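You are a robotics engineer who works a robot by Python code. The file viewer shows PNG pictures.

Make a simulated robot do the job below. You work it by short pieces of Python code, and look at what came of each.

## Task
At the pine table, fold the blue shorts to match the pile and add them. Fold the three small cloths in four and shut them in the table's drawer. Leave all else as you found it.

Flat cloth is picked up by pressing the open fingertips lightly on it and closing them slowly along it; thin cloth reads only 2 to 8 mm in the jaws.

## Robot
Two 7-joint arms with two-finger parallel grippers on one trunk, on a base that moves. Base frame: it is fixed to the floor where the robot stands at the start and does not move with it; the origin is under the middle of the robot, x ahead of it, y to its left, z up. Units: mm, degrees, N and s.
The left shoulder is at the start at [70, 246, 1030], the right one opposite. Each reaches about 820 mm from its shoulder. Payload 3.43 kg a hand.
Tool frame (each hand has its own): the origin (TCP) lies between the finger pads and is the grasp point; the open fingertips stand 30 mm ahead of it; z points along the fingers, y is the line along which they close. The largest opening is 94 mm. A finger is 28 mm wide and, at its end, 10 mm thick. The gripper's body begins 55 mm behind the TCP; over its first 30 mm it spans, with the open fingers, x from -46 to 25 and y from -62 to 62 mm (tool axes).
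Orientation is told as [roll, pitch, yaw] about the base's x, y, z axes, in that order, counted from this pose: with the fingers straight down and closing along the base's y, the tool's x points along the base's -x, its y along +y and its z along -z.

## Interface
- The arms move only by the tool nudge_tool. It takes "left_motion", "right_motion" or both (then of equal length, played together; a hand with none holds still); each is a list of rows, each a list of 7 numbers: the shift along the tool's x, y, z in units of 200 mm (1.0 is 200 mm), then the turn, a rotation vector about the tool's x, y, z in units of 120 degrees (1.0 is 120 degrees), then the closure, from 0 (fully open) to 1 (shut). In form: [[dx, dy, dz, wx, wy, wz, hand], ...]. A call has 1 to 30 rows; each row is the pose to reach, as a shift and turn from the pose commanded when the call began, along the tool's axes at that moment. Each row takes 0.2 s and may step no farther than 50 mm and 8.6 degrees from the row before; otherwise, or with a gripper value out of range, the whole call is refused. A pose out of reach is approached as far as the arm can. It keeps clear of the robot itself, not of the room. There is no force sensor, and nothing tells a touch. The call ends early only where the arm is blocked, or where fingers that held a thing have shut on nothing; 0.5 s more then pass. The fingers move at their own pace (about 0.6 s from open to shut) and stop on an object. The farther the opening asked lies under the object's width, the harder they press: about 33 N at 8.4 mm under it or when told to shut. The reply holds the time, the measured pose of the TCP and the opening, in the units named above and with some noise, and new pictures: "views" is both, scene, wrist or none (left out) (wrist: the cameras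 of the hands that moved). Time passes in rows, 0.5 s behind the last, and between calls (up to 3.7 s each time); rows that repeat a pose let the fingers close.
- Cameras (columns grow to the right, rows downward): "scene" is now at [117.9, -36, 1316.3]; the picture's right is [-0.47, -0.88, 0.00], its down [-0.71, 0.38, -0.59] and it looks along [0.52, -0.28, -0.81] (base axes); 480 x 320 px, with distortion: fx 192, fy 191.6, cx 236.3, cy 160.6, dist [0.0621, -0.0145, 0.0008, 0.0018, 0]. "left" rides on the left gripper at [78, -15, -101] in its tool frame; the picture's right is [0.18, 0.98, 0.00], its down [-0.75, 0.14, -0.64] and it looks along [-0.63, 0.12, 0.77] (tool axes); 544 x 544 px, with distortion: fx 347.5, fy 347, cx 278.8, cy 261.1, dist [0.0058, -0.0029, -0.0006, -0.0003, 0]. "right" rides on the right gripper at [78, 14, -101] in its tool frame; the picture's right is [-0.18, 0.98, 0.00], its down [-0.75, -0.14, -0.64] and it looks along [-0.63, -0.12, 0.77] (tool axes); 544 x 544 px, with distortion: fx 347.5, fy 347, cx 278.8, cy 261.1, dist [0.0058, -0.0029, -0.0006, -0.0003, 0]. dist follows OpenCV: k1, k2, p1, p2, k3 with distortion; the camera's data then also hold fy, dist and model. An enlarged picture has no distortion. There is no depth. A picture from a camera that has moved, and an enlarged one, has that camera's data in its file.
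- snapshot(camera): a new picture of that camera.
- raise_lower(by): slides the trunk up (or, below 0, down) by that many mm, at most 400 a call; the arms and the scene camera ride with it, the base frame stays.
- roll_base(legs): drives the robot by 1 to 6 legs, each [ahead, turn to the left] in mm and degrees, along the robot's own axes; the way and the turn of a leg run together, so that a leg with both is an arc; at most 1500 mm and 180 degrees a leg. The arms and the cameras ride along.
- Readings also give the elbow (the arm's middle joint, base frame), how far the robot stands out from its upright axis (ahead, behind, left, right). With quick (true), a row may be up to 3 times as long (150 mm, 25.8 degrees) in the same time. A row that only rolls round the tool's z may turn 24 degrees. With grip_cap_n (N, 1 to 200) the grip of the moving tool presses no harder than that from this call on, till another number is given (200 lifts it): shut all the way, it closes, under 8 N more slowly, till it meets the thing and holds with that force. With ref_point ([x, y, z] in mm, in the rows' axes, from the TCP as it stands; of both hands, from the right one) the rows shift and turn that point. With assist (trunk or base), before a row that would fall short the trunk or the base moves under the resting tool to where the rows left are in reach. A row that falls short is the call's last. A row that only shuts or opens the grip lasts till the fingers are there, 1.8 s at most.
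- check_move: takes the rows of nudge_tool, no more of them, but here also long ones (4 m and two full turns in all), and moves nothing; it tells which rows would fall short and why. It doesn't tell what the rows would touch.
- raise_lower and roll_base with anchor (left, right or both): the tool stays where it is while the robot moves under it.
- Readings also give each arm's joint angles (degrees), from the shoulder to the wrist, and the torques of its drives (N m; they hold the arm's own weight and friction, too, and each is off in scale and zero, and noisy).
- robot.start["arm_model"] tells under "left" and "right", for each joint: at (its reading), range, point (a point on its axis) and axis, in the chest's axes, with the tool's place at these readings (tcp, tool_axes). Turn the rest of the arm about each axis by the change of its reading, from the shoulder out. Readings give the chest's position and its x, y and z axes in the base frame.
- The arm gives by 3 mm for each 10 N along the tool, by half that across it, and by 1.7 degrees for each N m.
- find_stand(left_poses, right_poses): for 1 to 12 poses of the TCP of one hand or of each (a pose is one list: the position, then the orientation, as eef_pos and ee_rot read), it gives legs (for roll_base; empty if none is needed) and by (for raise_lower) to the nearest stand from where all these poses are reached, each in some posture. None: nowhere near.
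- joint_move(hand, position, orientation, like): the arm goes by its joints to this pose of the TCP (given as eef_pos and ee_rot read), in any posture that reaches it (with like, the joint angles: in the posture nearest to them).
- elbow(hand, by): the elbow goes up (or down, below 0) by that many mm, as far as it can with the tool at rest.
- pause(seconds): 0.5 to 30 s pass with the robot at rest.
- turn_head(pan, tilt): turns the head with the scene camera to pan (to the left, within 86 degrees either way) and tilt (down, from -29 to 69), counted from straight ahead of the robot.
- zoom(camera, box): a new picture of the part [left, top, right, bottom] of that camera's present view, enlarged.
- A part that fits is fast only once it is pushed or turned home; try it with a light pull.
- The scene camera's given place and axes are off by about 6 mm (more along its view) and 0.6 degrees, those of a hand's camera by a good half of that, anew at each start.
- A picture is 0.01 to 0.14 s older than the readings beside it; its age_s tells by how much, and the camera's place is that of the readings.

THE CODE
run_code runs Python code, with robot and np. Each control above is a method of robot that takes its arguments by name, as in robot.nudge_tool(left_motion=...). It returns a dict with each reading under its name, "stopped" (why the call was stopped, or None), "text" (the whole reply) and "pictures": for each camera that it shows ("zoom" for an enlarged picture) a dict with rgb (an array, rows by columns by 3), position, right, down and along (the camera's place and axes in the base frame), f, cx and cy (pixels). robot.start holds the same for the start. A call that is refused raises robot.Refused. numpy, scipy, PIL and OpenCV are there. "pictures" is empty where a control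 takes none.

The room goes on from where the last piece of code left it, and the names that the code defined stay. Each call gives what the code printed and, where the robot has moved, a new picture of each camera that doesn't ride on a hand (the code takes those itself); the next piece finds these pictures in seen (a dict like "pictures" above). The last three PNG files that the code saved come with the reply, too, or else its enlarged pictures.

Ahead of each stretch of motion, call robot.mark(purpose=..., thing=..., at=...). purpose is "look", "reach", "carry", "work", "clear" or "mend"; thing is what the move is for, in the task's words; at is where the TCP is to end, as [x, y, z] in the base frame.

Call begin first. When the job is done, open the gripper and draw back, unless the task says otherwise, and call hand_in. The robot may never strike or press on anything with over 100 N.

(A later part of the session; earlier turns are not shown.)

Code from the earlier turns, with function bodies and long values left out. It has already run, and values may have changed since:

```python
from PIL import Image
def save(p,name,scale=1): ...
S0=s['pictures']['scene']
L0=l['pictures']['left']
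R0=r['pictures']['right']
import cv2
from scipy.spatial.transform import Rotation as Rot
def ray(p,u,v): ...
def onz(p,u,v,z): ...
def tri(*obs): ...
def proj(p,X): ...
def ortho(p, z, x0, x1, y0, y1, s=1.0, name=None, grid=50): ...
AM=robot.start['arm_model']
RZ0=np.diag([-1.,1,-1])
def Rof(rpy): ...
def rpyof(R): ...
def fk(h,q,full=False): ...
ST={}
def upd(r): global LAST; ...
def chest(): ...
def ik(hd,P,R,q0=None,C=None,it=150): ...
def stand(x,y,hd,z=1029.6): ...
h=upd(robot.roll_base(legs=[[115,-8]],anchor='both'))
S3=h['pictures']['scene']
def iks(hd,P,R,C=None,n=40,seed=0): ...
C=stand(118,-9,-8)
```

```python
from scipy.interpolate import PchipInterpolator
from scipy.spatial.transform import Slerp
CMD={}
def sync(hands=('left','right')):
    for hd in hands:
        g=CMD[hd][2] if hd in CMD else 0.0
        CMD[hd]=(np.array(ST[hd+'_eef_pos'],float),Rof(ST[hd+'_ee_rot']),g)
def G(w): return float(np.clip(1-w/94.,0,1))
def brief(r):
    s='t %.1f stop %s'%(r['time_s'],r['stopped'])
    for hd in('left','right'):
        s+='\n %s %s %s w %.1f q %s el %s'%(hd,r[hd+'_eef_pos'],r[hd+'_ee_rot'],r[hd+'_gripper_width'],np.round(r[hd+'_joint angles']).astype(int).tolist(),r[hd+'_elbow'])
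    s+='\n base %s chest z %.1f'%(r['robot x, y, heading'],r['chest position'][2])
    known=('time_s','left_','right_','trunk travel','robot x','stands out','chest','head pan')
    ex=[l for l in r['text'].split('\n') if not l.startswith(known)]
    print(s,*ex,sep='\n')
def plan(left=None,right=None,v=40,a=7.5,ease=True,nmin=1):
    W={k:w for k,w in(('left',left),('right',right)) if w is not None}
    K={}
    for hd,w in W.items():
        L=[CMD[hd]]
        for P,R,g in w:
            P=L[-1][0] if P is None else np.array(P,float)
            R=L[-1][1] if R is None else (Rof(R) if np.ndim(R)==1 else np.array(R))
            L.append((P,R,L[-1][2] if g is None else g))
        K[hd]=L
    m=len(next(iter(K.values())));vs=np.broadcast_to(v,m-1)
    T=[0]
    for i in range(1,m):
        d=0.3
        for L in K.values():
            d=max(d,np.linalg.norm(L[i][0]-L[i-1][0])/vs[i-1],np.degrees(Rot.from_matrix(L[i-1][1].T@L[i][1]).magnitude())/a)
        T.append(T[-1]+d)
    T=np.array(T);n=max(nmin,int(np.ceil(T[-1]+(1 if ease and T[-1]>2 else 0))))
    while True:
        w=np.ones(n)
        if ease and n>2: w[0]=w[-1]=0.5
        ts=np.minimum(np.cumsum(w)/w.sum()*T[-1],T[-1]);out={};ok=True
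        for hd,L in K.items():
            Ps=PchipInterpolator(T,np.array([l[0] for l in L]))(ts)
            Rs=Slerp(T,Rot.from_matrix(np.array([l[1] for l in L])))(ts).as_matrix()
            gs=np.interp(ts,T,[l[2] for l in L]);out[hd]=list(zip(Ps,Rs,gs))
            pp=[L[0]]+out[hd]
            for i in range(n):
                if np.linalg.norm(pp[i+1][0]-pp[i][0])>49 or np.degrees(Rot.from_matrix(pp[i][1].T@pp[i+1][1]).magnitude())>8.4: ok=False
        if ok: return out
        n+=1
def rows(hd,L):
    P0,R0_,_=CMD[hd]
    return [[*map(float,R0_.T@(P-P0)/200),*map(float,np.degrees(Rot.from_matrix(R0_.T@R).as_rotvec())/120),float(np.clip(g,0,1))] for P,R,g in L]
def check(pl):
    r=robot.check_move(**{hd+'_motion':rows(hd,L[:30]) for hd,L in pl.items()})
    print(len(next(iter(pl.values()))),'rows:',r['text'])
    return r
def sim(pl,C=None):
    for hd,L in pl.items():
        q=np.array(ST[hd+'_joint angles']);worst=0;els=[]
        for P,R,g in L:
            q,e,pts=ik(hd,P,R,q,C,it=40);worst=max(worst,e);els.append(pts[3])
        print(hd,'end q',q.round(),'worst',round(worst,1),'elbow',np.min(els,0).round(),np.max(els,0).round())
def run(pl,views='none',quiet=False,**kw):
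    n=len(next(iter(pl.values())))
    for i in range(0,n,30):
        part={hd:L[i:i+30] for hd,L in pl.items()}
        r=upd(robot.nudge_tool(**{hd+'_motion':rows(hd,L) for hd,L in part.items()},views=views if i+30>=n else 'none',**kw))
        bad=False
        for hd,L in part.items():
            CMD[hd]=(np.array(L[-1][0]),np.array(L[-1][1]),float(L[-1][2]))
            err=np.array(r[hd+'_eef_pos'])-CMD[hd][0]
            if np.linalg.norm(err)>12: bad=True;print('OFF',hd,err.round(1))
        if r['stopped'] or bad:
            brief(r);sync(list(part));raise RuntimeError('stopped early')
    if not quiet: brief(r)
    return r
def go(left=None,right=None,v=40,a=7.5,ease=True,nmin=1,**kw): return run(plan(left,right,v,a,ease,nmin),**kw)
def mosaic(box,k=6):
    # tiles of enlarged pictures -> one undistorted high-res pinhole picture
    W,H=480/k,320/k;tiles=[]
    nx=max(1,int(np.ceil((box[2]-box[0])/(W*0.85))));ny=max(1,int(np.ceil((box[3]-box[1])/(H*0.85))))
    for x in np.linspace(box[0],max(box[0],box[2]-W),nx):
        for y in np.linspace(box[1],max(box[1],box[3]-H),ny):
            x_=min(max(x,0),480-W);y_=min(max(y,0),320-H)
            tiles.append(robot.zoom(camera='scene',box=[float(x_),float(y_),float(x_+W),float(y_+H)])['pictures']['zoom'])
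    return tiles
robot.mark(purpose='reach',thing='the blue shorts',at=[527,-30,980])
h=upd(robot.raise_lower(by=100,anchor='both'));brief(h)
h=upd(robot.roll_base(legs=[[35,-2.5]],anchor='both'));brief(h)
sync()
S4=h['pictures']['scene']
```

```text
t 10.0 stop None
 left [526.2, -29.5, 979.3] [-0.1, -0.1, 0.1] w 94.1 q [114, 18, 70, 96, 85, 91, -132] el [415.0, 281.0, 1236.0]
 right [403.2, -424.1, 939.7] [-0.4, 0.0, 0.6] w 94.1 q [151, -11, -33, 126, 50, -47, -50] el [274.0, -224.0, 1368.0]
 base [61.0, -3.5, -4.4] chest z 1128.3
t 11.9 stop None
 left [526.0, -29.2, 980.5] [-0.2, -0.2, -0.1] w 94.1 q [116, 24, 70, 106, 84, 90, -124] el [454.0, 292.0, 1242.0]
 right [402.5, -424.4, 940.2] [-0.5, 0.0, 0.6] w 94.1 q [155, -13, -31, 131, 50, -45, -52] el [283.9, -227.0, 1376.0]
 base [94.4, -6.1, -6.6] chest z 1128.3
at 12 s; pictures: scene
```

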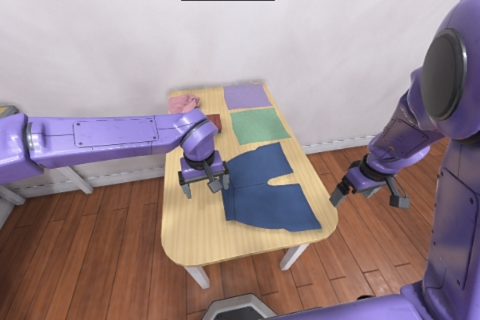

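```python
def ortho_t(tiles,z,x0,x1,y0,y1,s=1.0,name=None,grid=50,marks=()):
    xs=np.arange(x1,x0,-1/s);ys=np.arange(y1,y0,-1/s)
    X,Y=np.meshgrid(xs,ys,indexing='ij');pts=np.stack([X.ravel(),Y.ravel(),np.full(X.size,z)],1)
    acc=np.zeros(X.shape+(3,));ws=np.zeros(X.shape)+1e-6
    for p in tiles:
        uv=proj(p,pts).astype(np.float32);u=uv[:,0].reshape(X.shape);v=uv[:,1].reshape(X.shape)
        H,W=p['rgb'].shape[:2]
        w=np.clip(np.minimum(np.minimum(u-1,W-2-u),np.minimum(v-1,H-2-v)),0,30)
        if w.max()<=0: continue
        acc+=cv2.remap(p['rgb'],u,v,cv2.INTER_CUBIC)*w[...,None];ws+=w
    im=np.clip(acc/ws[...,None],0,255).astype(np.uint8)
    if grid:
        ov=im.copy()
        gx=np.arange(np.ceil(x0/grid)*grid,x1,grid);gy=np.arange(np.ceil(y0/grid)*grid,y1,grid)
        for x in gx: r=int(round((x1-x)*s));cv2.line(ov,(0,r),(im.shape[1],r),(0,0,0),1)
        for y in gy: c=int(round((y1-y)*s));cv2.line(ov,(c,0),(c,im.shape[0]),(0,0,0),1)
        im=cv2.addWeighted(ov,0.2,im,0.8,0)
        for x in gx: cv2.putText(im,str(int(x)),(2,int(round((x1-x)*s))-2),0,0.4,(255,0,0),1)
        for y in gy: cv2.putText(im,str(int(y)),(int(round((y1-y)*s))+2,12),0,0.4,(255,0,0),1)
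    for m in marks: cv2.drawMarker(im,(int(round((y1-m[1])*s)),int(round((x1-m[0])*s))),(255,255,0),cv2.MARKER_CROSS,10,1)
    if name: Image.fromarray(im).save(name)
    return im
def scene(): return robot.snapshot(camera='scene')['pictures']['scene']
def boxof(z,x0,x1,y0,y1,S=None):
    S=S or scene();uv=proj(S,[[x,y,z] for x in(x0,(x0+x1)/2,x1) for y in(y0,(y0+y1)/2,y1)])
    return [max(0,uv[:,0].min()),max(0,uv[:,1].min()),min(480,uv[:,0].max()),min(320,uv[:,1].max())]
def top(x0,x1,y0,y1,s=2,name='top.png',z=None,k=4,grid=50,marks=()):
    z=ZT if z is None else z
    t=mosaic(boxof(z,x0,x1,y0,y1),k);ortho_t(t,z,x0,x1,y0,y1,s,name,grid,marks);return t
def zoomat(P,w=80,name='z.png',scale=2):
    u,v=proj(scene(),P)[0];hh=w*2/3;x=min(max(u-w/2,0),480-w);y=min(max(v-hh/2,0),320-hh)
    p=robot.zoom(camera='scene',box=[float(x),float(y),float(x+w),float(y+hh)])['pictures']['zoom']
    if name: save(p,name,scale)
    return p
ZT=812
T4=top(300,1350,-560,160,1.0,'o1.png',grid=100)
Zp4=zoomat([1100,-50,830],80,'z1.png',2.5)
L2=robot.snapshot(camera='left')['pictures']['left'];R2=robot.snapshot(camera='right')['pictures']['right']
```

```text
at 12 s; pictures: o1.png, z1.png
```

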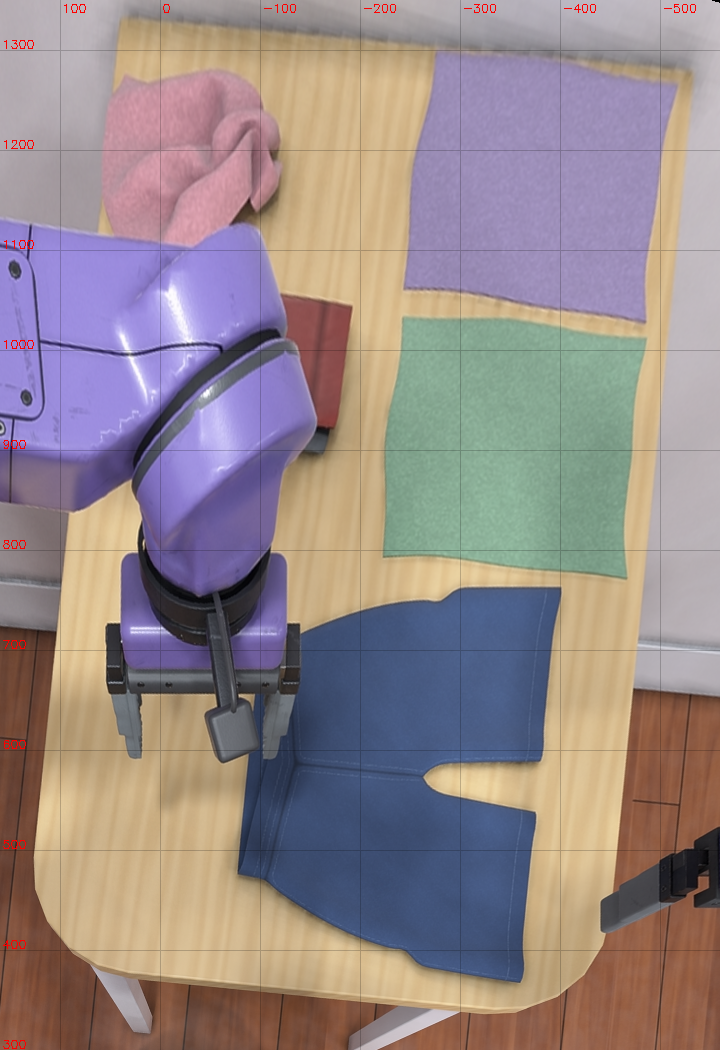

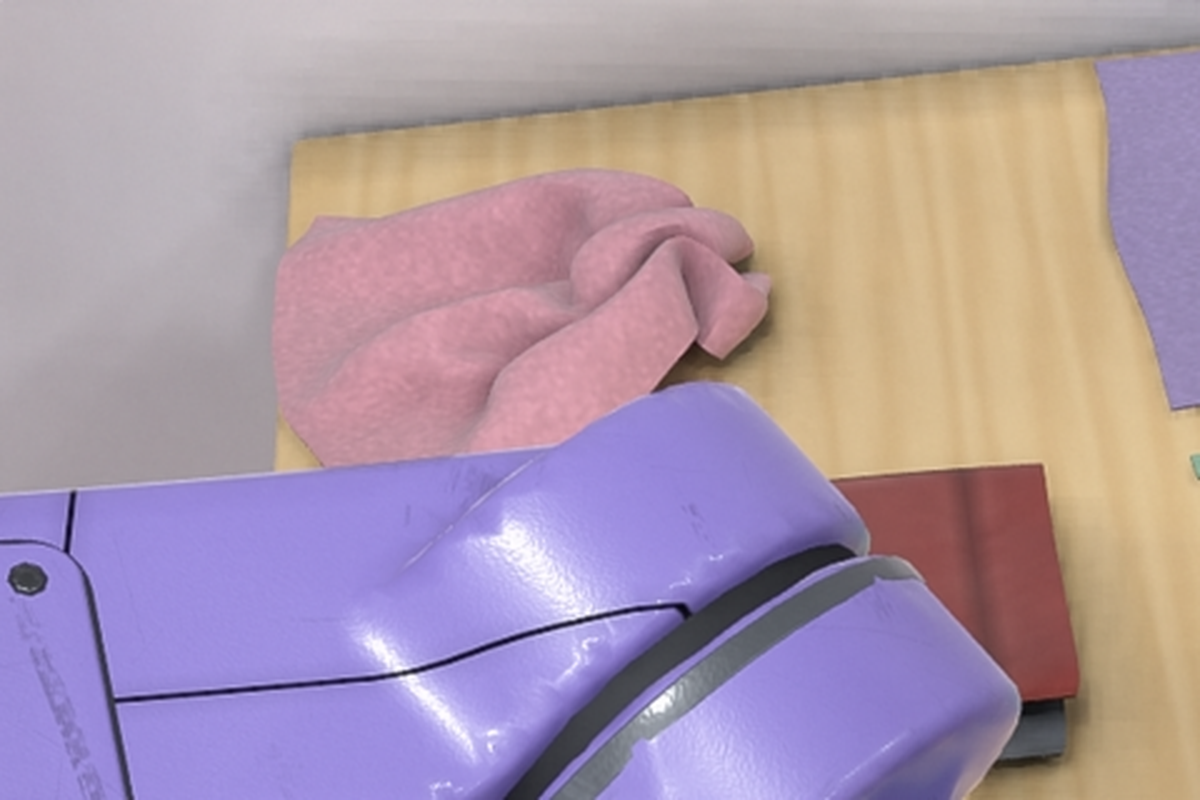

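```python
pl=plan(left=[([484,-92,900],[0,0,85],G(44))],right=[([382,-338,900],[0,0,85],G(44))])
sim(pl);c=check(pl)
robot.mark(purpose='reach',thing='the blue shorts',at=[484,-92,900])
r=run(pl,views='wrist')
L3=r['pictures']['left'];R3=r['pictures']['right']
Image.fromarray(np.hstack([L3['rgb'],R3['rgb']])).resize((1632,816),Image.LANCZOS).save('w.png')
Zp5=zoomat([980,-90,830],80,'z1.png',2.5)
```

```text
left end q [104.  12.  71. 103.  75.  86. -26.] worst 0.1 elbow [ 455.  229. 1188.] [ 478.  289. 1240.]
right end q [ 161.   -3.  -12.  142.   25.  -24. -114.] worst 0.3 elbow [ 257. -262. 1378.] [ 282. -229. 1392.]
13 rows: every row is in reach
t 15.3 stop None
 left [484.2, -92.1, 900.0] [0.2, 0.2, 85.1] w 42.9 q [104, 12, 72, 103, 76, 86, -26] el [478.0, 230.0, 1188.0]
 right [382.2, -338.5, 899.8] [-0.2, -0.2, 85.2] w 43.2 q [161, -1, -12, 142, 21, -24, -111] el [254.0, -272.0, 1393.0]
 base [94.4, -6.1, -6.6] chest z 1128.0
left joints allow a turn about the tool's z of: [140.0, -250.0]
right joints allow a turn about the tool's z of: [90.0, -140.0]
at 15 s; pictures: scene, w.png, z1.png
```

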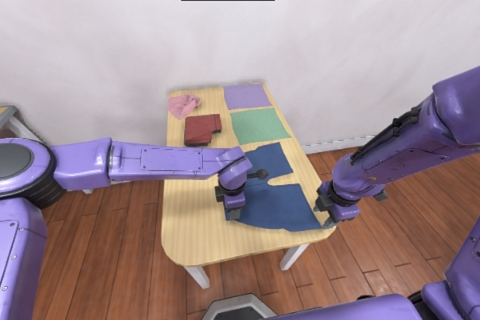

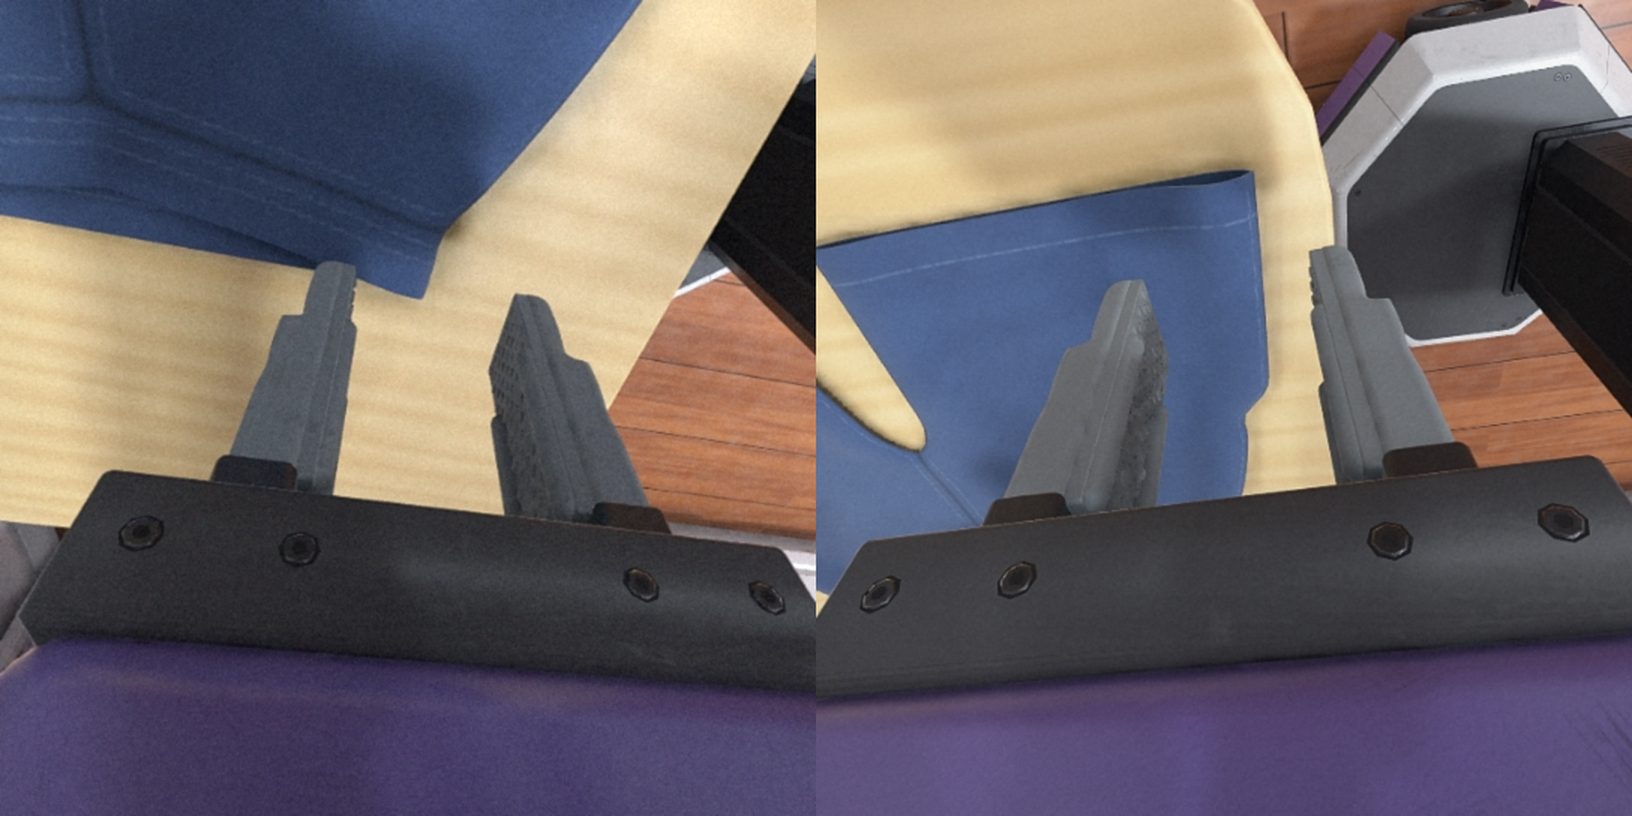

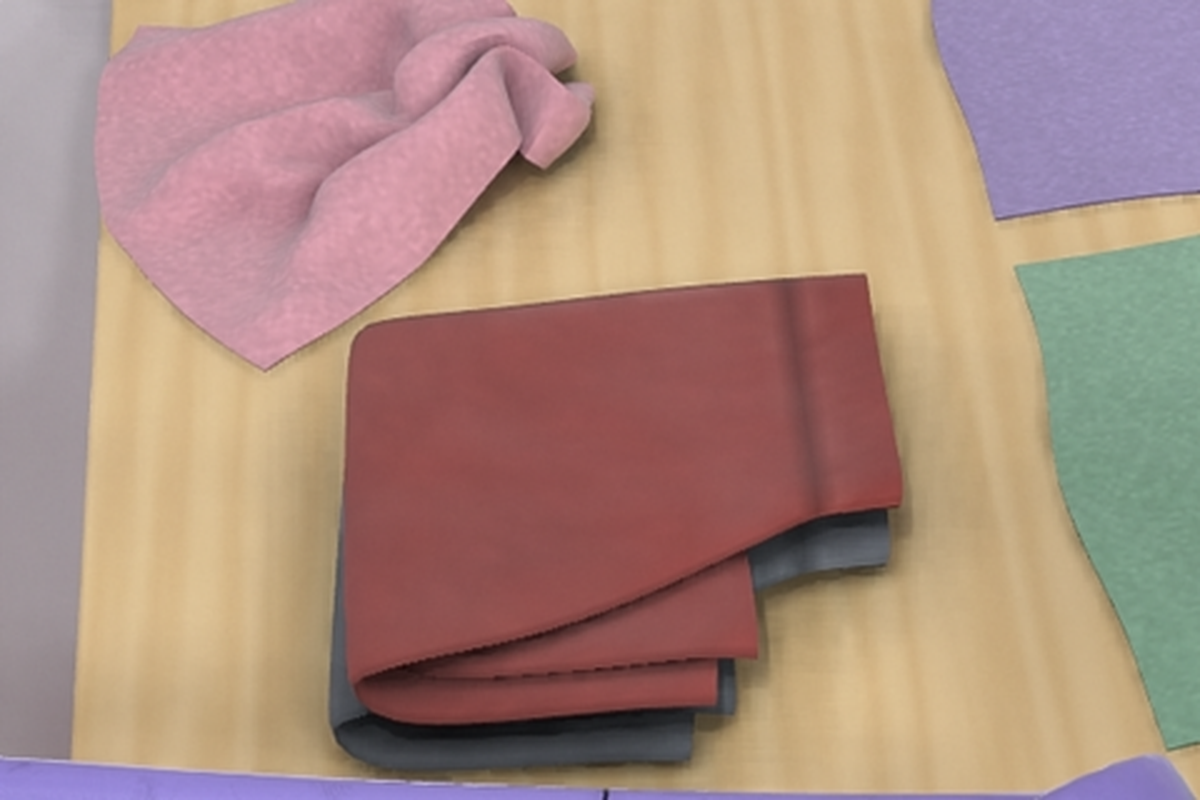

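```python
print('A',tri((L0,241,28),(L3,424/1.5,298/1.5)))
print('C',tri((R0,395,39),(R3,(1253-816)/1.5,172/1.5)))
print('seam',tri((L0,148,166),(L3,88/1.5,97/1.5)))
T5=top(820,1120,-240,60,3,'o1.png',z=845,k=6,grid=20)
a=ortho_t([L3],812,350,650,-250,0,2.5);b=ortho_t([R3],812,300,600,-450,-200,2.5)
a2=ortho_t([L2],812,350,650,-250,0,2.5);b2=ortho_t([R2],812,300,600,-450,-200,2.5)
Image.fromarray(np.hstack([a,a2])).save('o2.png');Image.fromarray(np.hstack([b,b2])).save('o3.png')
```

```text
A (array([481. , -64.8, 815.1]), [2.6, 2.6])
C (array([ 372.1, -346.2,  781.4]), [0.5, 0.5])
seam (array([ 589.5, -126.9,  816.8]), [0.4, 0.4])
at 15 s; pictures: o1.png, o2.png, o3.png
```

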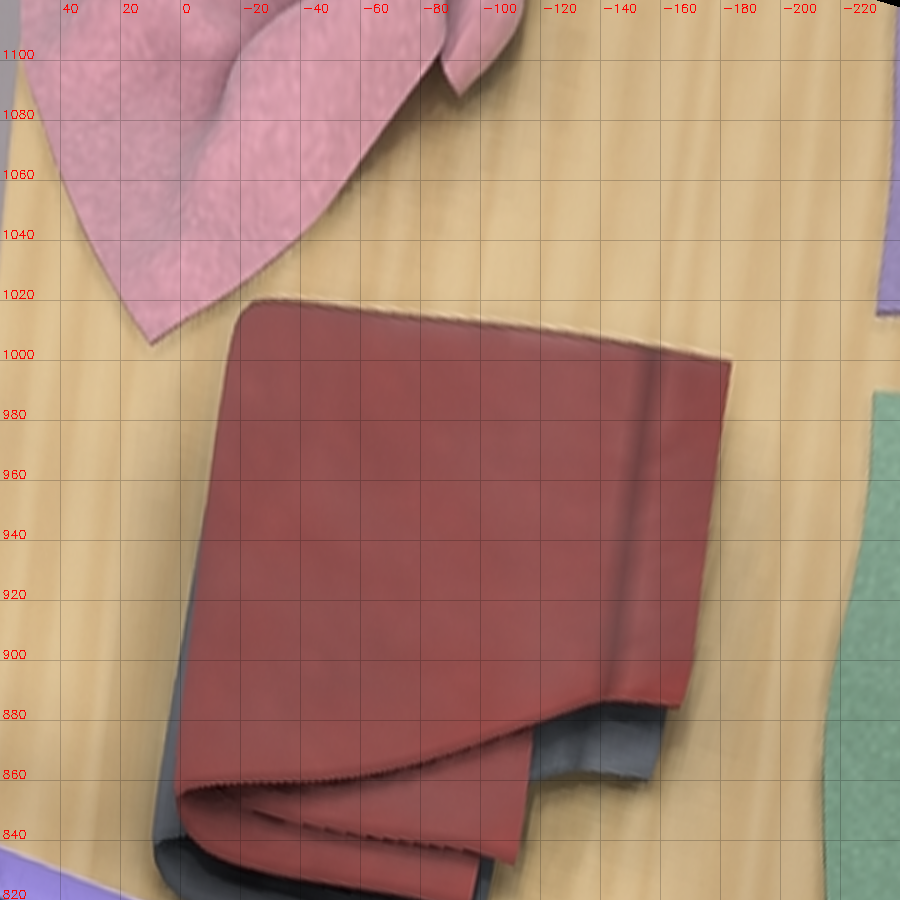

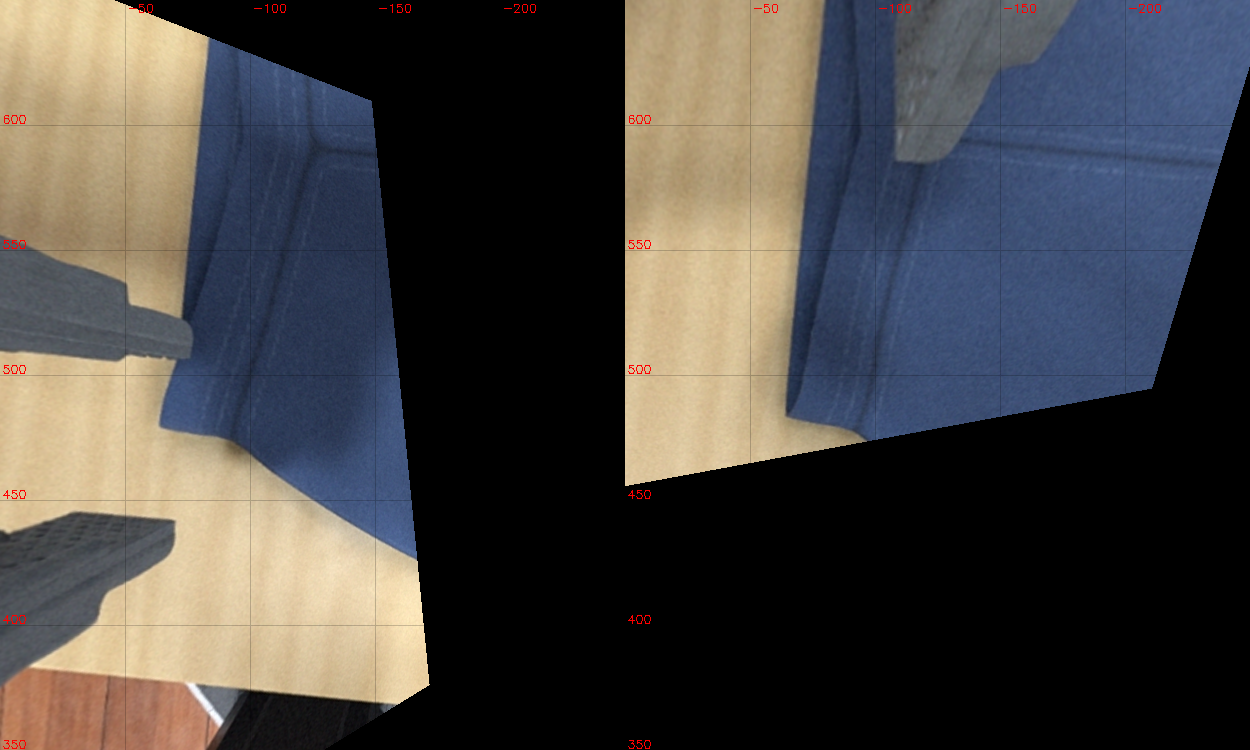

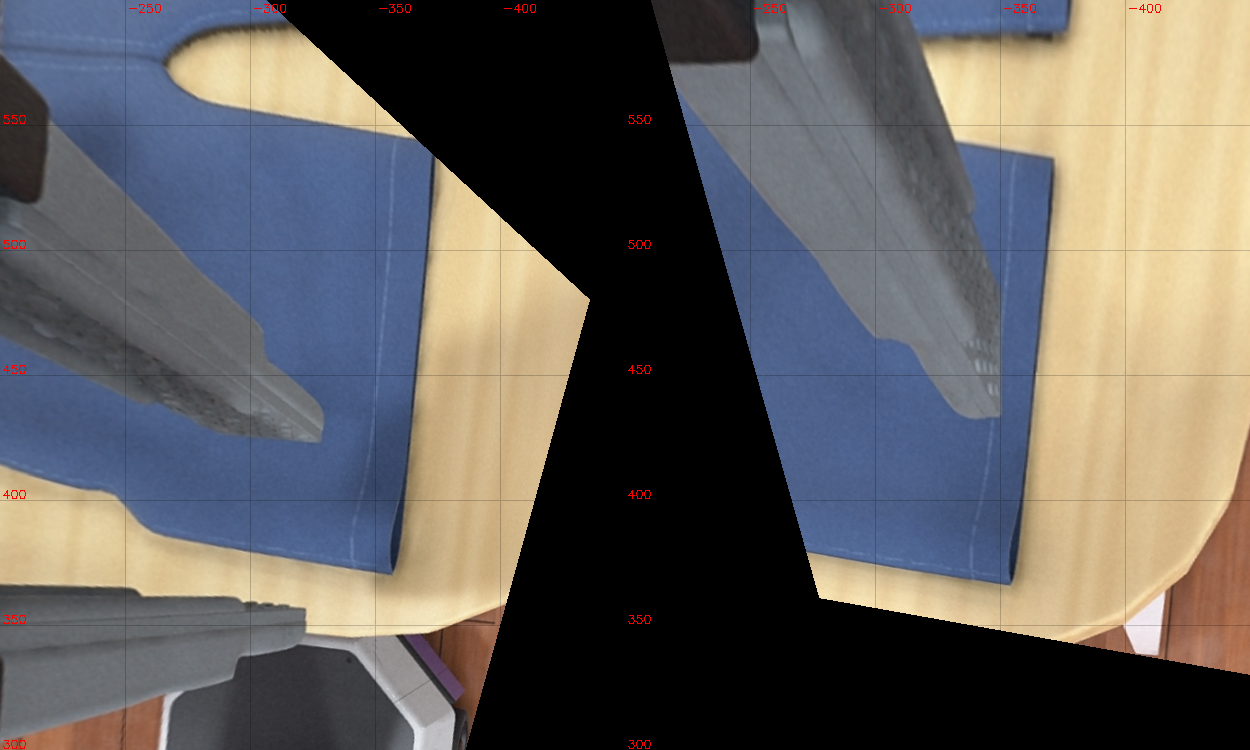

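```python
YAW=84
pl=plan(left=[([692,-104,880],[0,0,YAW],G(34))],right=[([740,-372,880],[0,0,YAW+3],G(34))],v=45)
sim(pl);c=check(pl)
p2=plan(left=[([692,-104,880],[0,0,YAW],G(34)),([694,-104,842],None,None)],right=[([740,-372,880],[0,0,YAW+3],G(34)),([745,-372,842],None,None)],v=45)
sim(p2);c=check(p2)
p3=plan(left=[([694,-104,842],[0,0,YAW],G(34)),([590,-95,940],None,None),([510,-85,850],[0,-20,YAW],None),([470,-80,850],None,None)],right=[([745,-372,842],[0,0,YAW+3],G(34)),([570,-355,1000],None,None),([400,-338,850],[0,0,YAW-3],None),([355,-334,850],None,None)],v=48)
sim(p3);c=check(p3)
```

```text
left end q [ 94.  -6.  67.  42.  83.  92. -71.] worst 0.2 elbow [ 469.  139. 1134.] [ 480.  228. 1187.]
right end q [100.   2.  -9.  30.  33. -84. -75.] worst 0.2 elbow [ 266. -305. 1151.] [ 421. -268. 1388.]
10 rows: every row is in reach
left end q [ 89.  -8.  66.  37.  82.  89. -72.] worst 0.3 elbow [ 465.  129. 1110.] [ 479.  228. 1187.]
right end q [ 86.   3.  -7.   9.  35. -92. -71.] worst 1.0 elbow [ 268. -311. 1079.] [ 422. -267. 1387.]
15 rows: every row is in reach
left end q [104.  -4.  62.  93.  75.  97. -29.] worst 0.2 elbow [ 465.  129. 1110.] [ 481.  227. 1202.]
right end q [159.  41.  -8. 144. -76. -39. -19.] worst 467.7 elbow [ 216. -476.  943.] [ 425. -213. 1384.]
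36 rows: every row is in reach
at 15 s; pictures: scene
```

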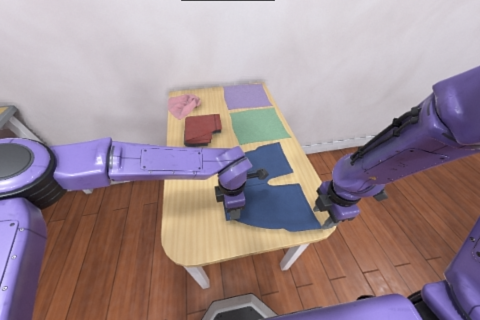

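```python
def wrist(r=None,name='w.png',sc=1.4):
    P={hd:(r['pictures'][hd] if r is not None and hd in r['pictures'] else robot.snapshot(camera=hd)['pictures'][hd]) for hd in('left','right')}
    im=np.hstack([P['left']['rgb'][:400],P['right']['rgb'][:400]])
    if name: Image.fromarray(im).resize((int(im.shape[1]*sc),int(im.shape[0]*sc)),Image.LANCZOS).save(name)
    return P['left'],P['right']
robot.mark(purpose='reach',thing='the blue shorts',at=[692,-104,880])
r=run(pl,views='wrist');L4,R4=wrist(r)
a=ortho_t([L4],813,620,800,-200,-40,4,grid=20);b=ortho_t([R4],813,660,840,-460,-300,4,grid=20)
Image.fromarray(np.hstack([a,b])).save('o2.png')
```

```text
t 17.9 stop None
 left [692.0, -104.0, 880.2] [0.0, 0.0, 84.2] w 33.8 q [94, -6, 67, 42, 83, 92, -71] el [469.0, 139.0, 1134.0]
 right [739.8, -371.6, 880.1] [0.2, 0.1, 87.0] w 34.1 q [100, 1, -9, 29, 34, -85, -75] el [422.0, -304.0, 1150.1]
 base [94.4, -6.1, -6.6] chest z 1128.0
left joints allow a turn about the tool's z of: [100.0, -240.0]
right joints allow a turn about the tool's z of: [250.0, -100.0]
at 18 s; pictures: scene, w.png, o2.png
```

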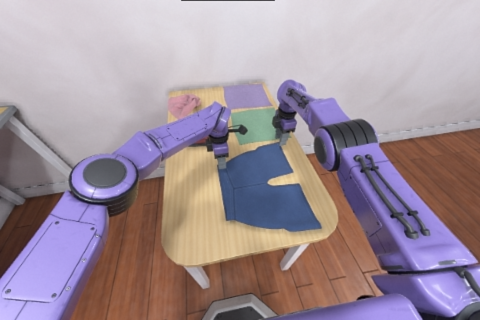

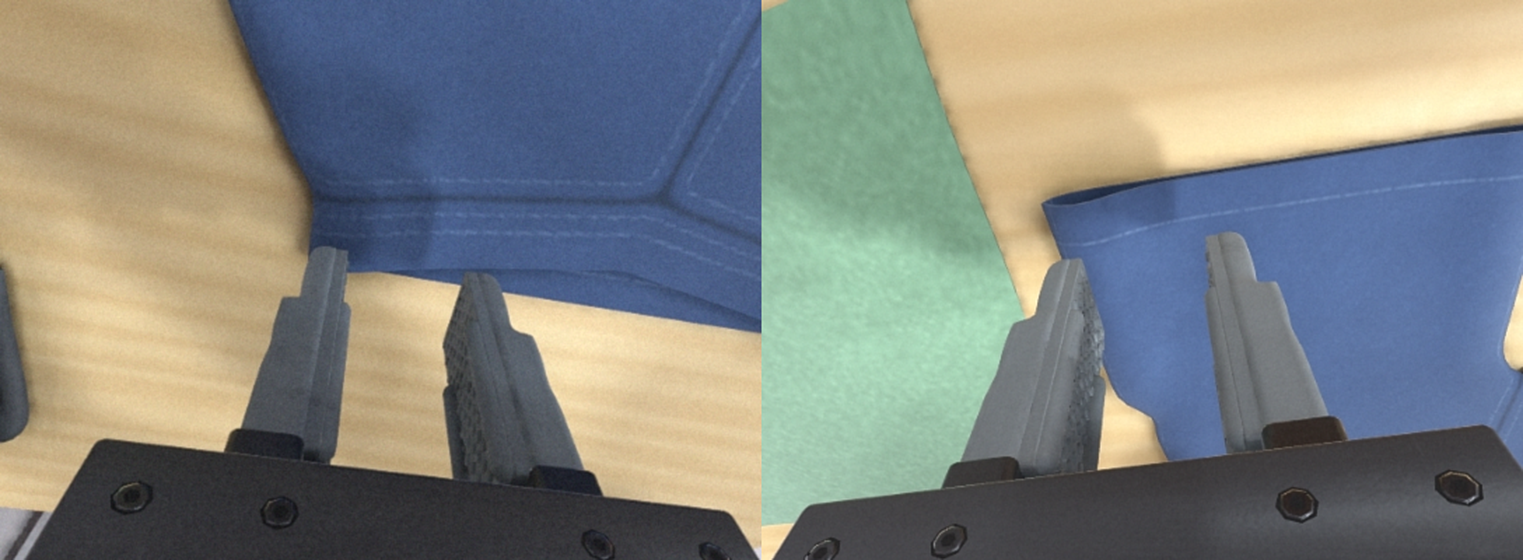

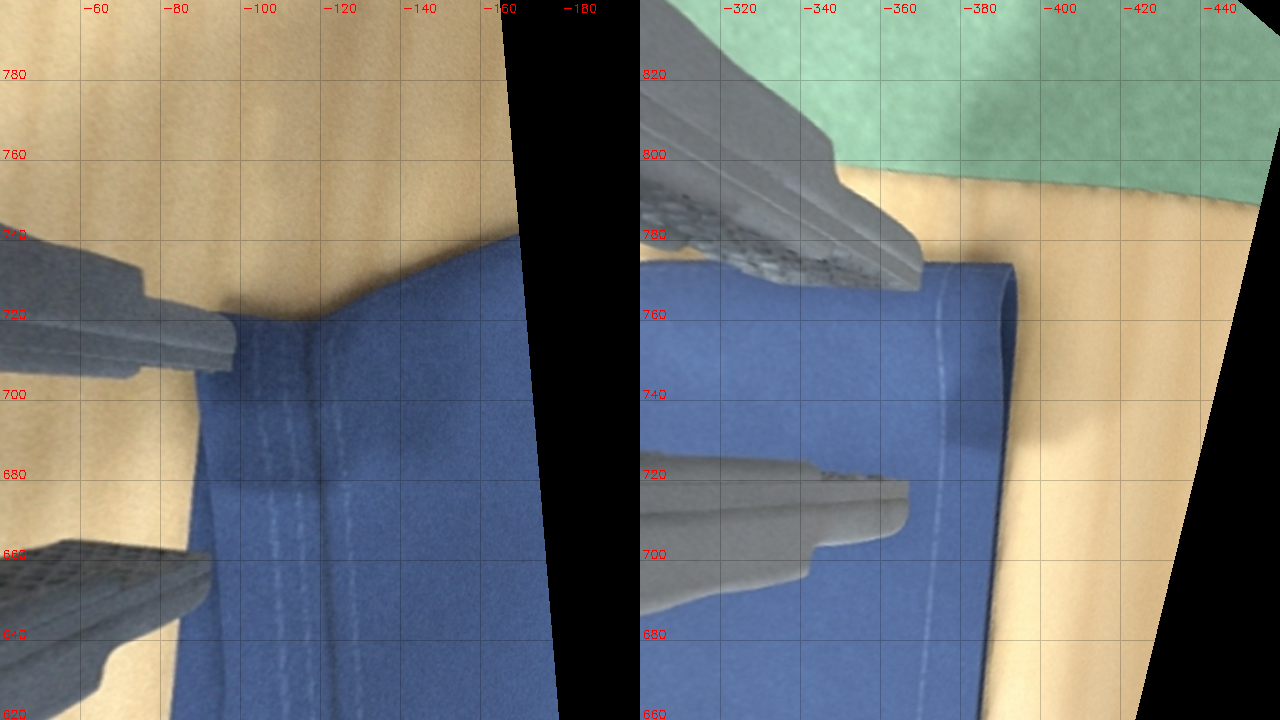

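```python
def tipsuv(p,hd,w=None,xs=(14,)):
    P=np.array(ST[hd+'_eef_pos']);R=Rof(ST[hd+'_ee_rot']);w=ST[hd+'_gripper_width'] if w is None else w
    return proj(p,[P+R@np.array([x,s*w/2,30]) for x in xs for s in(-1,1)])
ims=[]
for hd,p in(('left',L4),('right',R4)):
    z=robot.zoom(camera=hd,box=[200,130,380,310])['pictures']['zoom'];im=z['rgb'].copy()
    for u,v in tipsuv(z,hd,xs=(14,7,-14)): cv2.drawMarker(im,(int(round(u)),int(round(v))),(255,0,0),cv2.MARKER_CROSS,8,1)
    ims.append(im);print(z['f'],im.shape)
Image.fromarray(np.hstack(ims)).resize((1632,816),Image.LANCZOS).save('w.png')
print(tri((L0,148,166),(L3,88/1.5,97/1.5),(L4,667/1.4,197/1.4)),tri((L3,88/1.5,97/1.5),(L4,667/1.4,197/1.4)))
```

```text
1049.4 (544, 544, 3)
1049.4 (544, 544, 3)
(array([ 593.7, -126.7,  809.9]), [2.5, 1.4, 1.6]) (array([ 594.3, -125.2,  808.5]), [0.2, 0.2])
at 18 s; pictures: w.png
```

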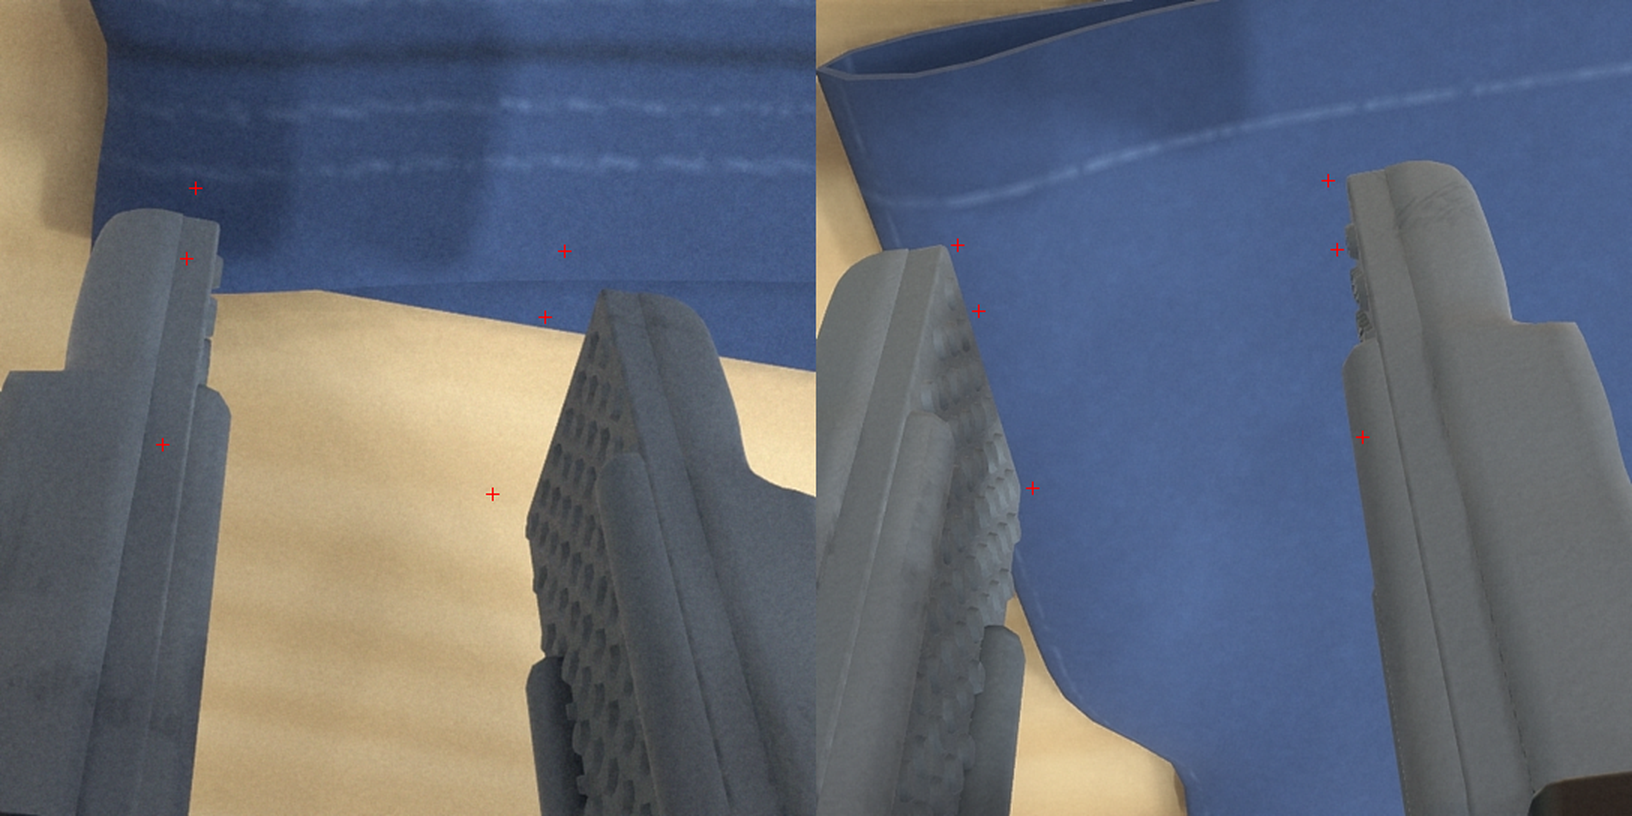

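```python
CORR={'left':(-3.0,-3.3),'right':(0.0,0.3)}
def fix(p,hd):
    if p.get('fixed'): return p
    q=dict(p);q['position']=np.array(p['position'])+CORR[hd][0]*np.array(p['right'])+CORR[hd][1]*np.array(p['down']);q['fixed']=True;return q
_w=wrist
def wrist(r=None,name='w.png',sc=1.4):
    a,b=_w(r,name,sc);return fix(a,'left'),fix(b,'right')
L0,L2,L3,L4=[fix(p,'left') for p in(L0,L2,L3,L4)];R0,R2,R3,R4=[fix(p,'right') for p in(R0,R2,R3,R4)]
print(tri((L0,148,166),(L3,88/1.5,97/1.5),(L4,667/1.4,197/1.4)),tri((L3,88/1.5,97/1.5),(L4,667/1.4,197/1.4)))
print('A',tri((L0,241,28),(L3,424/1.5,298/1.5)))
print('crotch',tri((R3,(924-816)/1.5,447/1.5),(R4,(1516-761.6)/1.4,371/1.4)))
print('B',onz(L4,311/1.4,225/1.4,811),'D',onz(R4,(1043-761.6)/1.4,204/1.4,811))
def Fz(hd,r=None):
    r=r or ST;q=np.array(r[hd+'_joint angles']);p,T,pts,ax=fk(hd,q,True)
    J=np.cross(ax,p-pts)/1000.;return J[:,2],np.array(r[hd+'_joint torques'])
print(Fz('left'),Fz('right'))
```

```text
(array([ 595.3, -129.4,  806.5]), [5.1, 2.7, 2.7]) (array([ 597.5, -127.4,  806.4]), [0.3, 0.3])
A (array([481.7, -67.6, 812.2]), [0.1, 0.1])
crotch (array([ 583.9, -255.9,  800.1]), [1.4, 1.4])
B [ 723.81698523 -108.92714194  811.        ] D [ 774.24289284 -391.59259491  811.        ]
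(array([ 5.35195745e-01,  1.71753676e-02,  2.12390052e-01, -1.19667015e-01,
       -1.44111768e-04,  4.63915213e-05,  2.44229449e-08]), array([18.27,  0.15,  4.36, -4.49, -0.07, -0.06, -0.19])) (array([ 6.14221157e-01, -7.29776129e-03, -2.67622780e-02, -3.21347495e-01,
       -5.27775857e-04, -6.50541709e-04, -1.51185831e-07]), array([20.58, -0.22, -0.43, -7.32, -0.04,  0.06, -0.11]))
at 18 s; pictures: none, as the robot has not moved
```

```python
robot.mark(purpose='reach',thing='the blue shorts',at=[696,-109,838])
def show(r):
    print(' | '.join('%s cmd %.1f z %.1f tq %s'%(hd,CMD[hd][0][2],r[hd+'_eef_pos'][2],np.array(r[hd+'_joint torques'])[[0,2,3]]) for hd in('left','right')),r['chest position'][2])
r=go(left=[([696,-109,843],None,None)],right=[([747,-374,843],None,None)],v=15,quiet=True);show(r)
r=go(left=[([696,-109,839],None,None)],right=[([747,-374,839],None,None)],v=15,quiet=True,views='wrist');show(r)
brief(r);L5,R5=wrist(r)
```

```text
left cmd 843.0 z 843.3 tq [18.34  3.85 -4.99] | right cmd 843.0 z 847.9 tq [21.07  0.23 -7.35] 1126.1
left cmd 839.0 z 839.0 tq [18.24  3.6  -5.  ] | right cmd 839.0 z 844.3 tq [20.12 -0.24 -7.71] 1121.7
t 20.1 stop None
 left [696.3, -109.1, 839.0] [0.0, -0.1, 84.2] w 33.8 q [88, -10, 66, 34, 82, 90, -73] el [461.0, 119.9, 1102.0]
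 right [745.0, -373.9, 844.3] [0.0, 0.1, 86.9] w 34.1 q [89, 3, -7, 13, 34, -91, -72] el [419.0, -311.0, 1087.0]
 base [94.4, -6.1, -6.6] chest z 1121.7
left joints allow a turn about the tool's z of: [100.0, -240.0]
right joints allow a turn about the tool's z of: [240.0, -100.0]
at 20 s; pictures: scene, w.png
```

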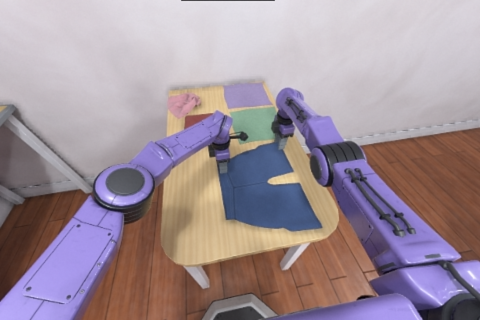

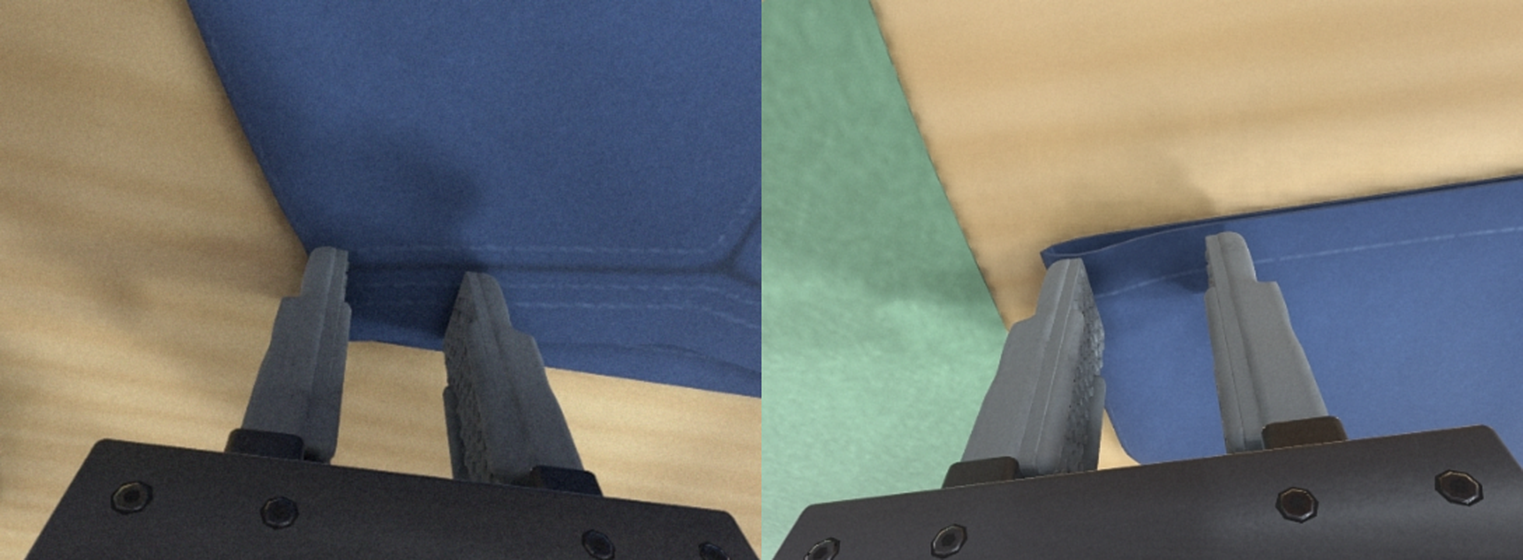

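```python
h=upd(robot.raise_lower(by=-35,anchor='both'));brief(h);sync()
r=go(left=[([696,-109,835],[0,0,84],None)],right=[([747,-374,835],[0,0,87],None)],v=6,quiet=True,views='wrist');show(r)
brief(r);L5,R5=wrist(r)
```

```text
t 22.1 stop None
 left [696.0, -108.9, 839.1] [-0.1, 0.0, 84.2] w 33.8 q [93, -9, 66, 38, 84, 93, -73] el [465.0, 128.0, 1089.0]
 right [744.6, -374.0, 844.0] [0.2, 0.1, 87.0] w 34.1 q [98, 2, -8, 24, 34, -89, -73] el [422.0, -308.0, 1095.0]
 base [94.4, -6.1, -6.6] chest z 1085.2
left cmd 835.0 z 835.2 tq [17.42  3.88 -5.51] | right cmd 835.0 z 835.4 tq [21.07  0.36 -8.3 ] 1085.2
t 23.0 stop None
 left [696.3, -109.2, 835.2] [0.0, -0.1, 83.7] w 33.8 q [93, -9, 66, 38, 83, 93, -74] el [465.0, 126.0, 1086.0]
 right [747.2, -374.1, 835.4] [0.1, 0.0, 87.0] w 34.1 q [93, 3, -7, 16, 34, -92, -71] el [421.0, -310.0, 1072.0]
 base [94.4, -6.1, -6.6] chest z 1085.2
left joints allow a turn about the tool's z of: [90.0, -240.0]
right joints allow a turn about the tool's z of: [240.0, -100.0]
at 23 s; pictures: scene, w.png
```

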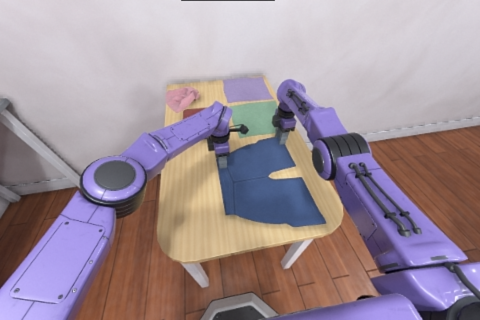

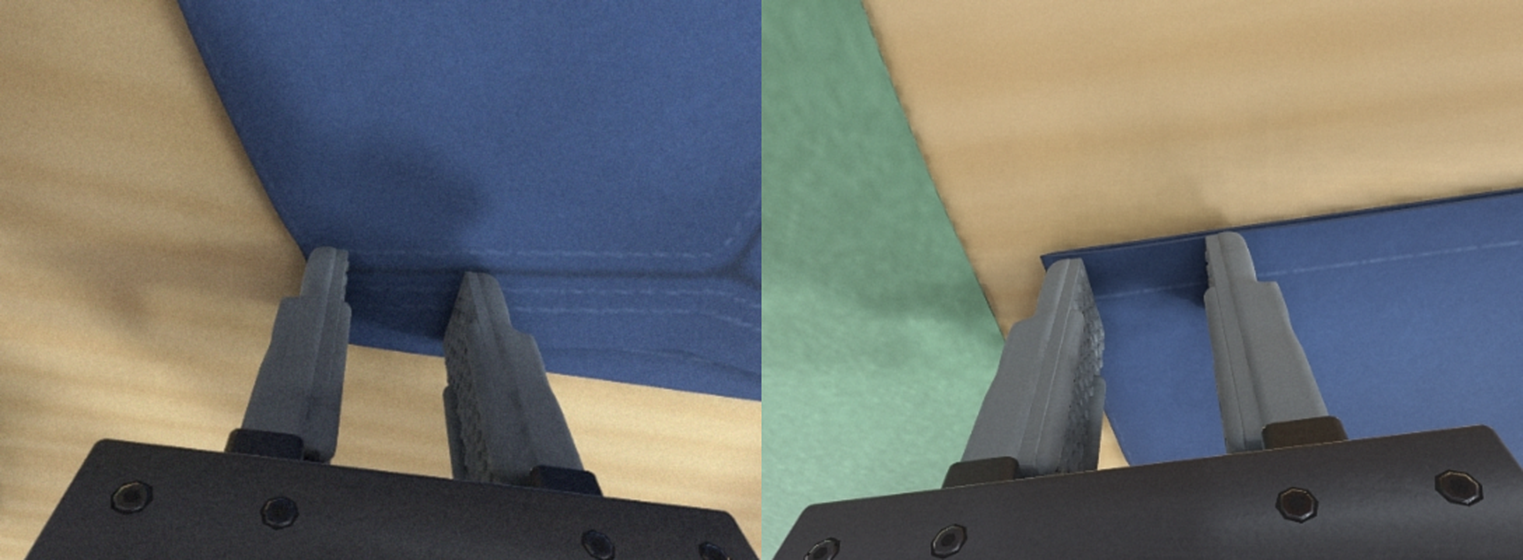

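```python
r=go(left=[([696,-109,832],None,None)],right=[([747,-374,832],None,None)],v=6,quiet=True,views='wrist');show(r)
brief(r);L5,R5=wrist(r)
```

```text
left cmd 832.0 z 833.8 tq [16.46  2.95 -4.81] | right cmd 832.0 z 833.1 tq [19.9  -0.1  -7.27] 1085.3
t 23.8 stop None
 left [696.2, -109.1, 833.8] [-0.1, -0.1, 83.7] w 33.8 q [92, -9, 66, 37, 83, 93, -74] el [464.0, 126.0, 1085.0]
 right [747.0, -373.9, 833.1] [0.0, 0.1, 87.0] w 34.1 q [92, 3, -7, 15, 34, -92, -71] el [421.0, -311.0, 1068.0]
 base [94.4, -6.1, -6.6] chest z 1085.3
left joints allow a turn about the tool's z of: [90.0, -240.0]
right joints allow a turn about the tool's z of: [240.0, -100.0]
at 24 s; pictures: scene, w.png
```

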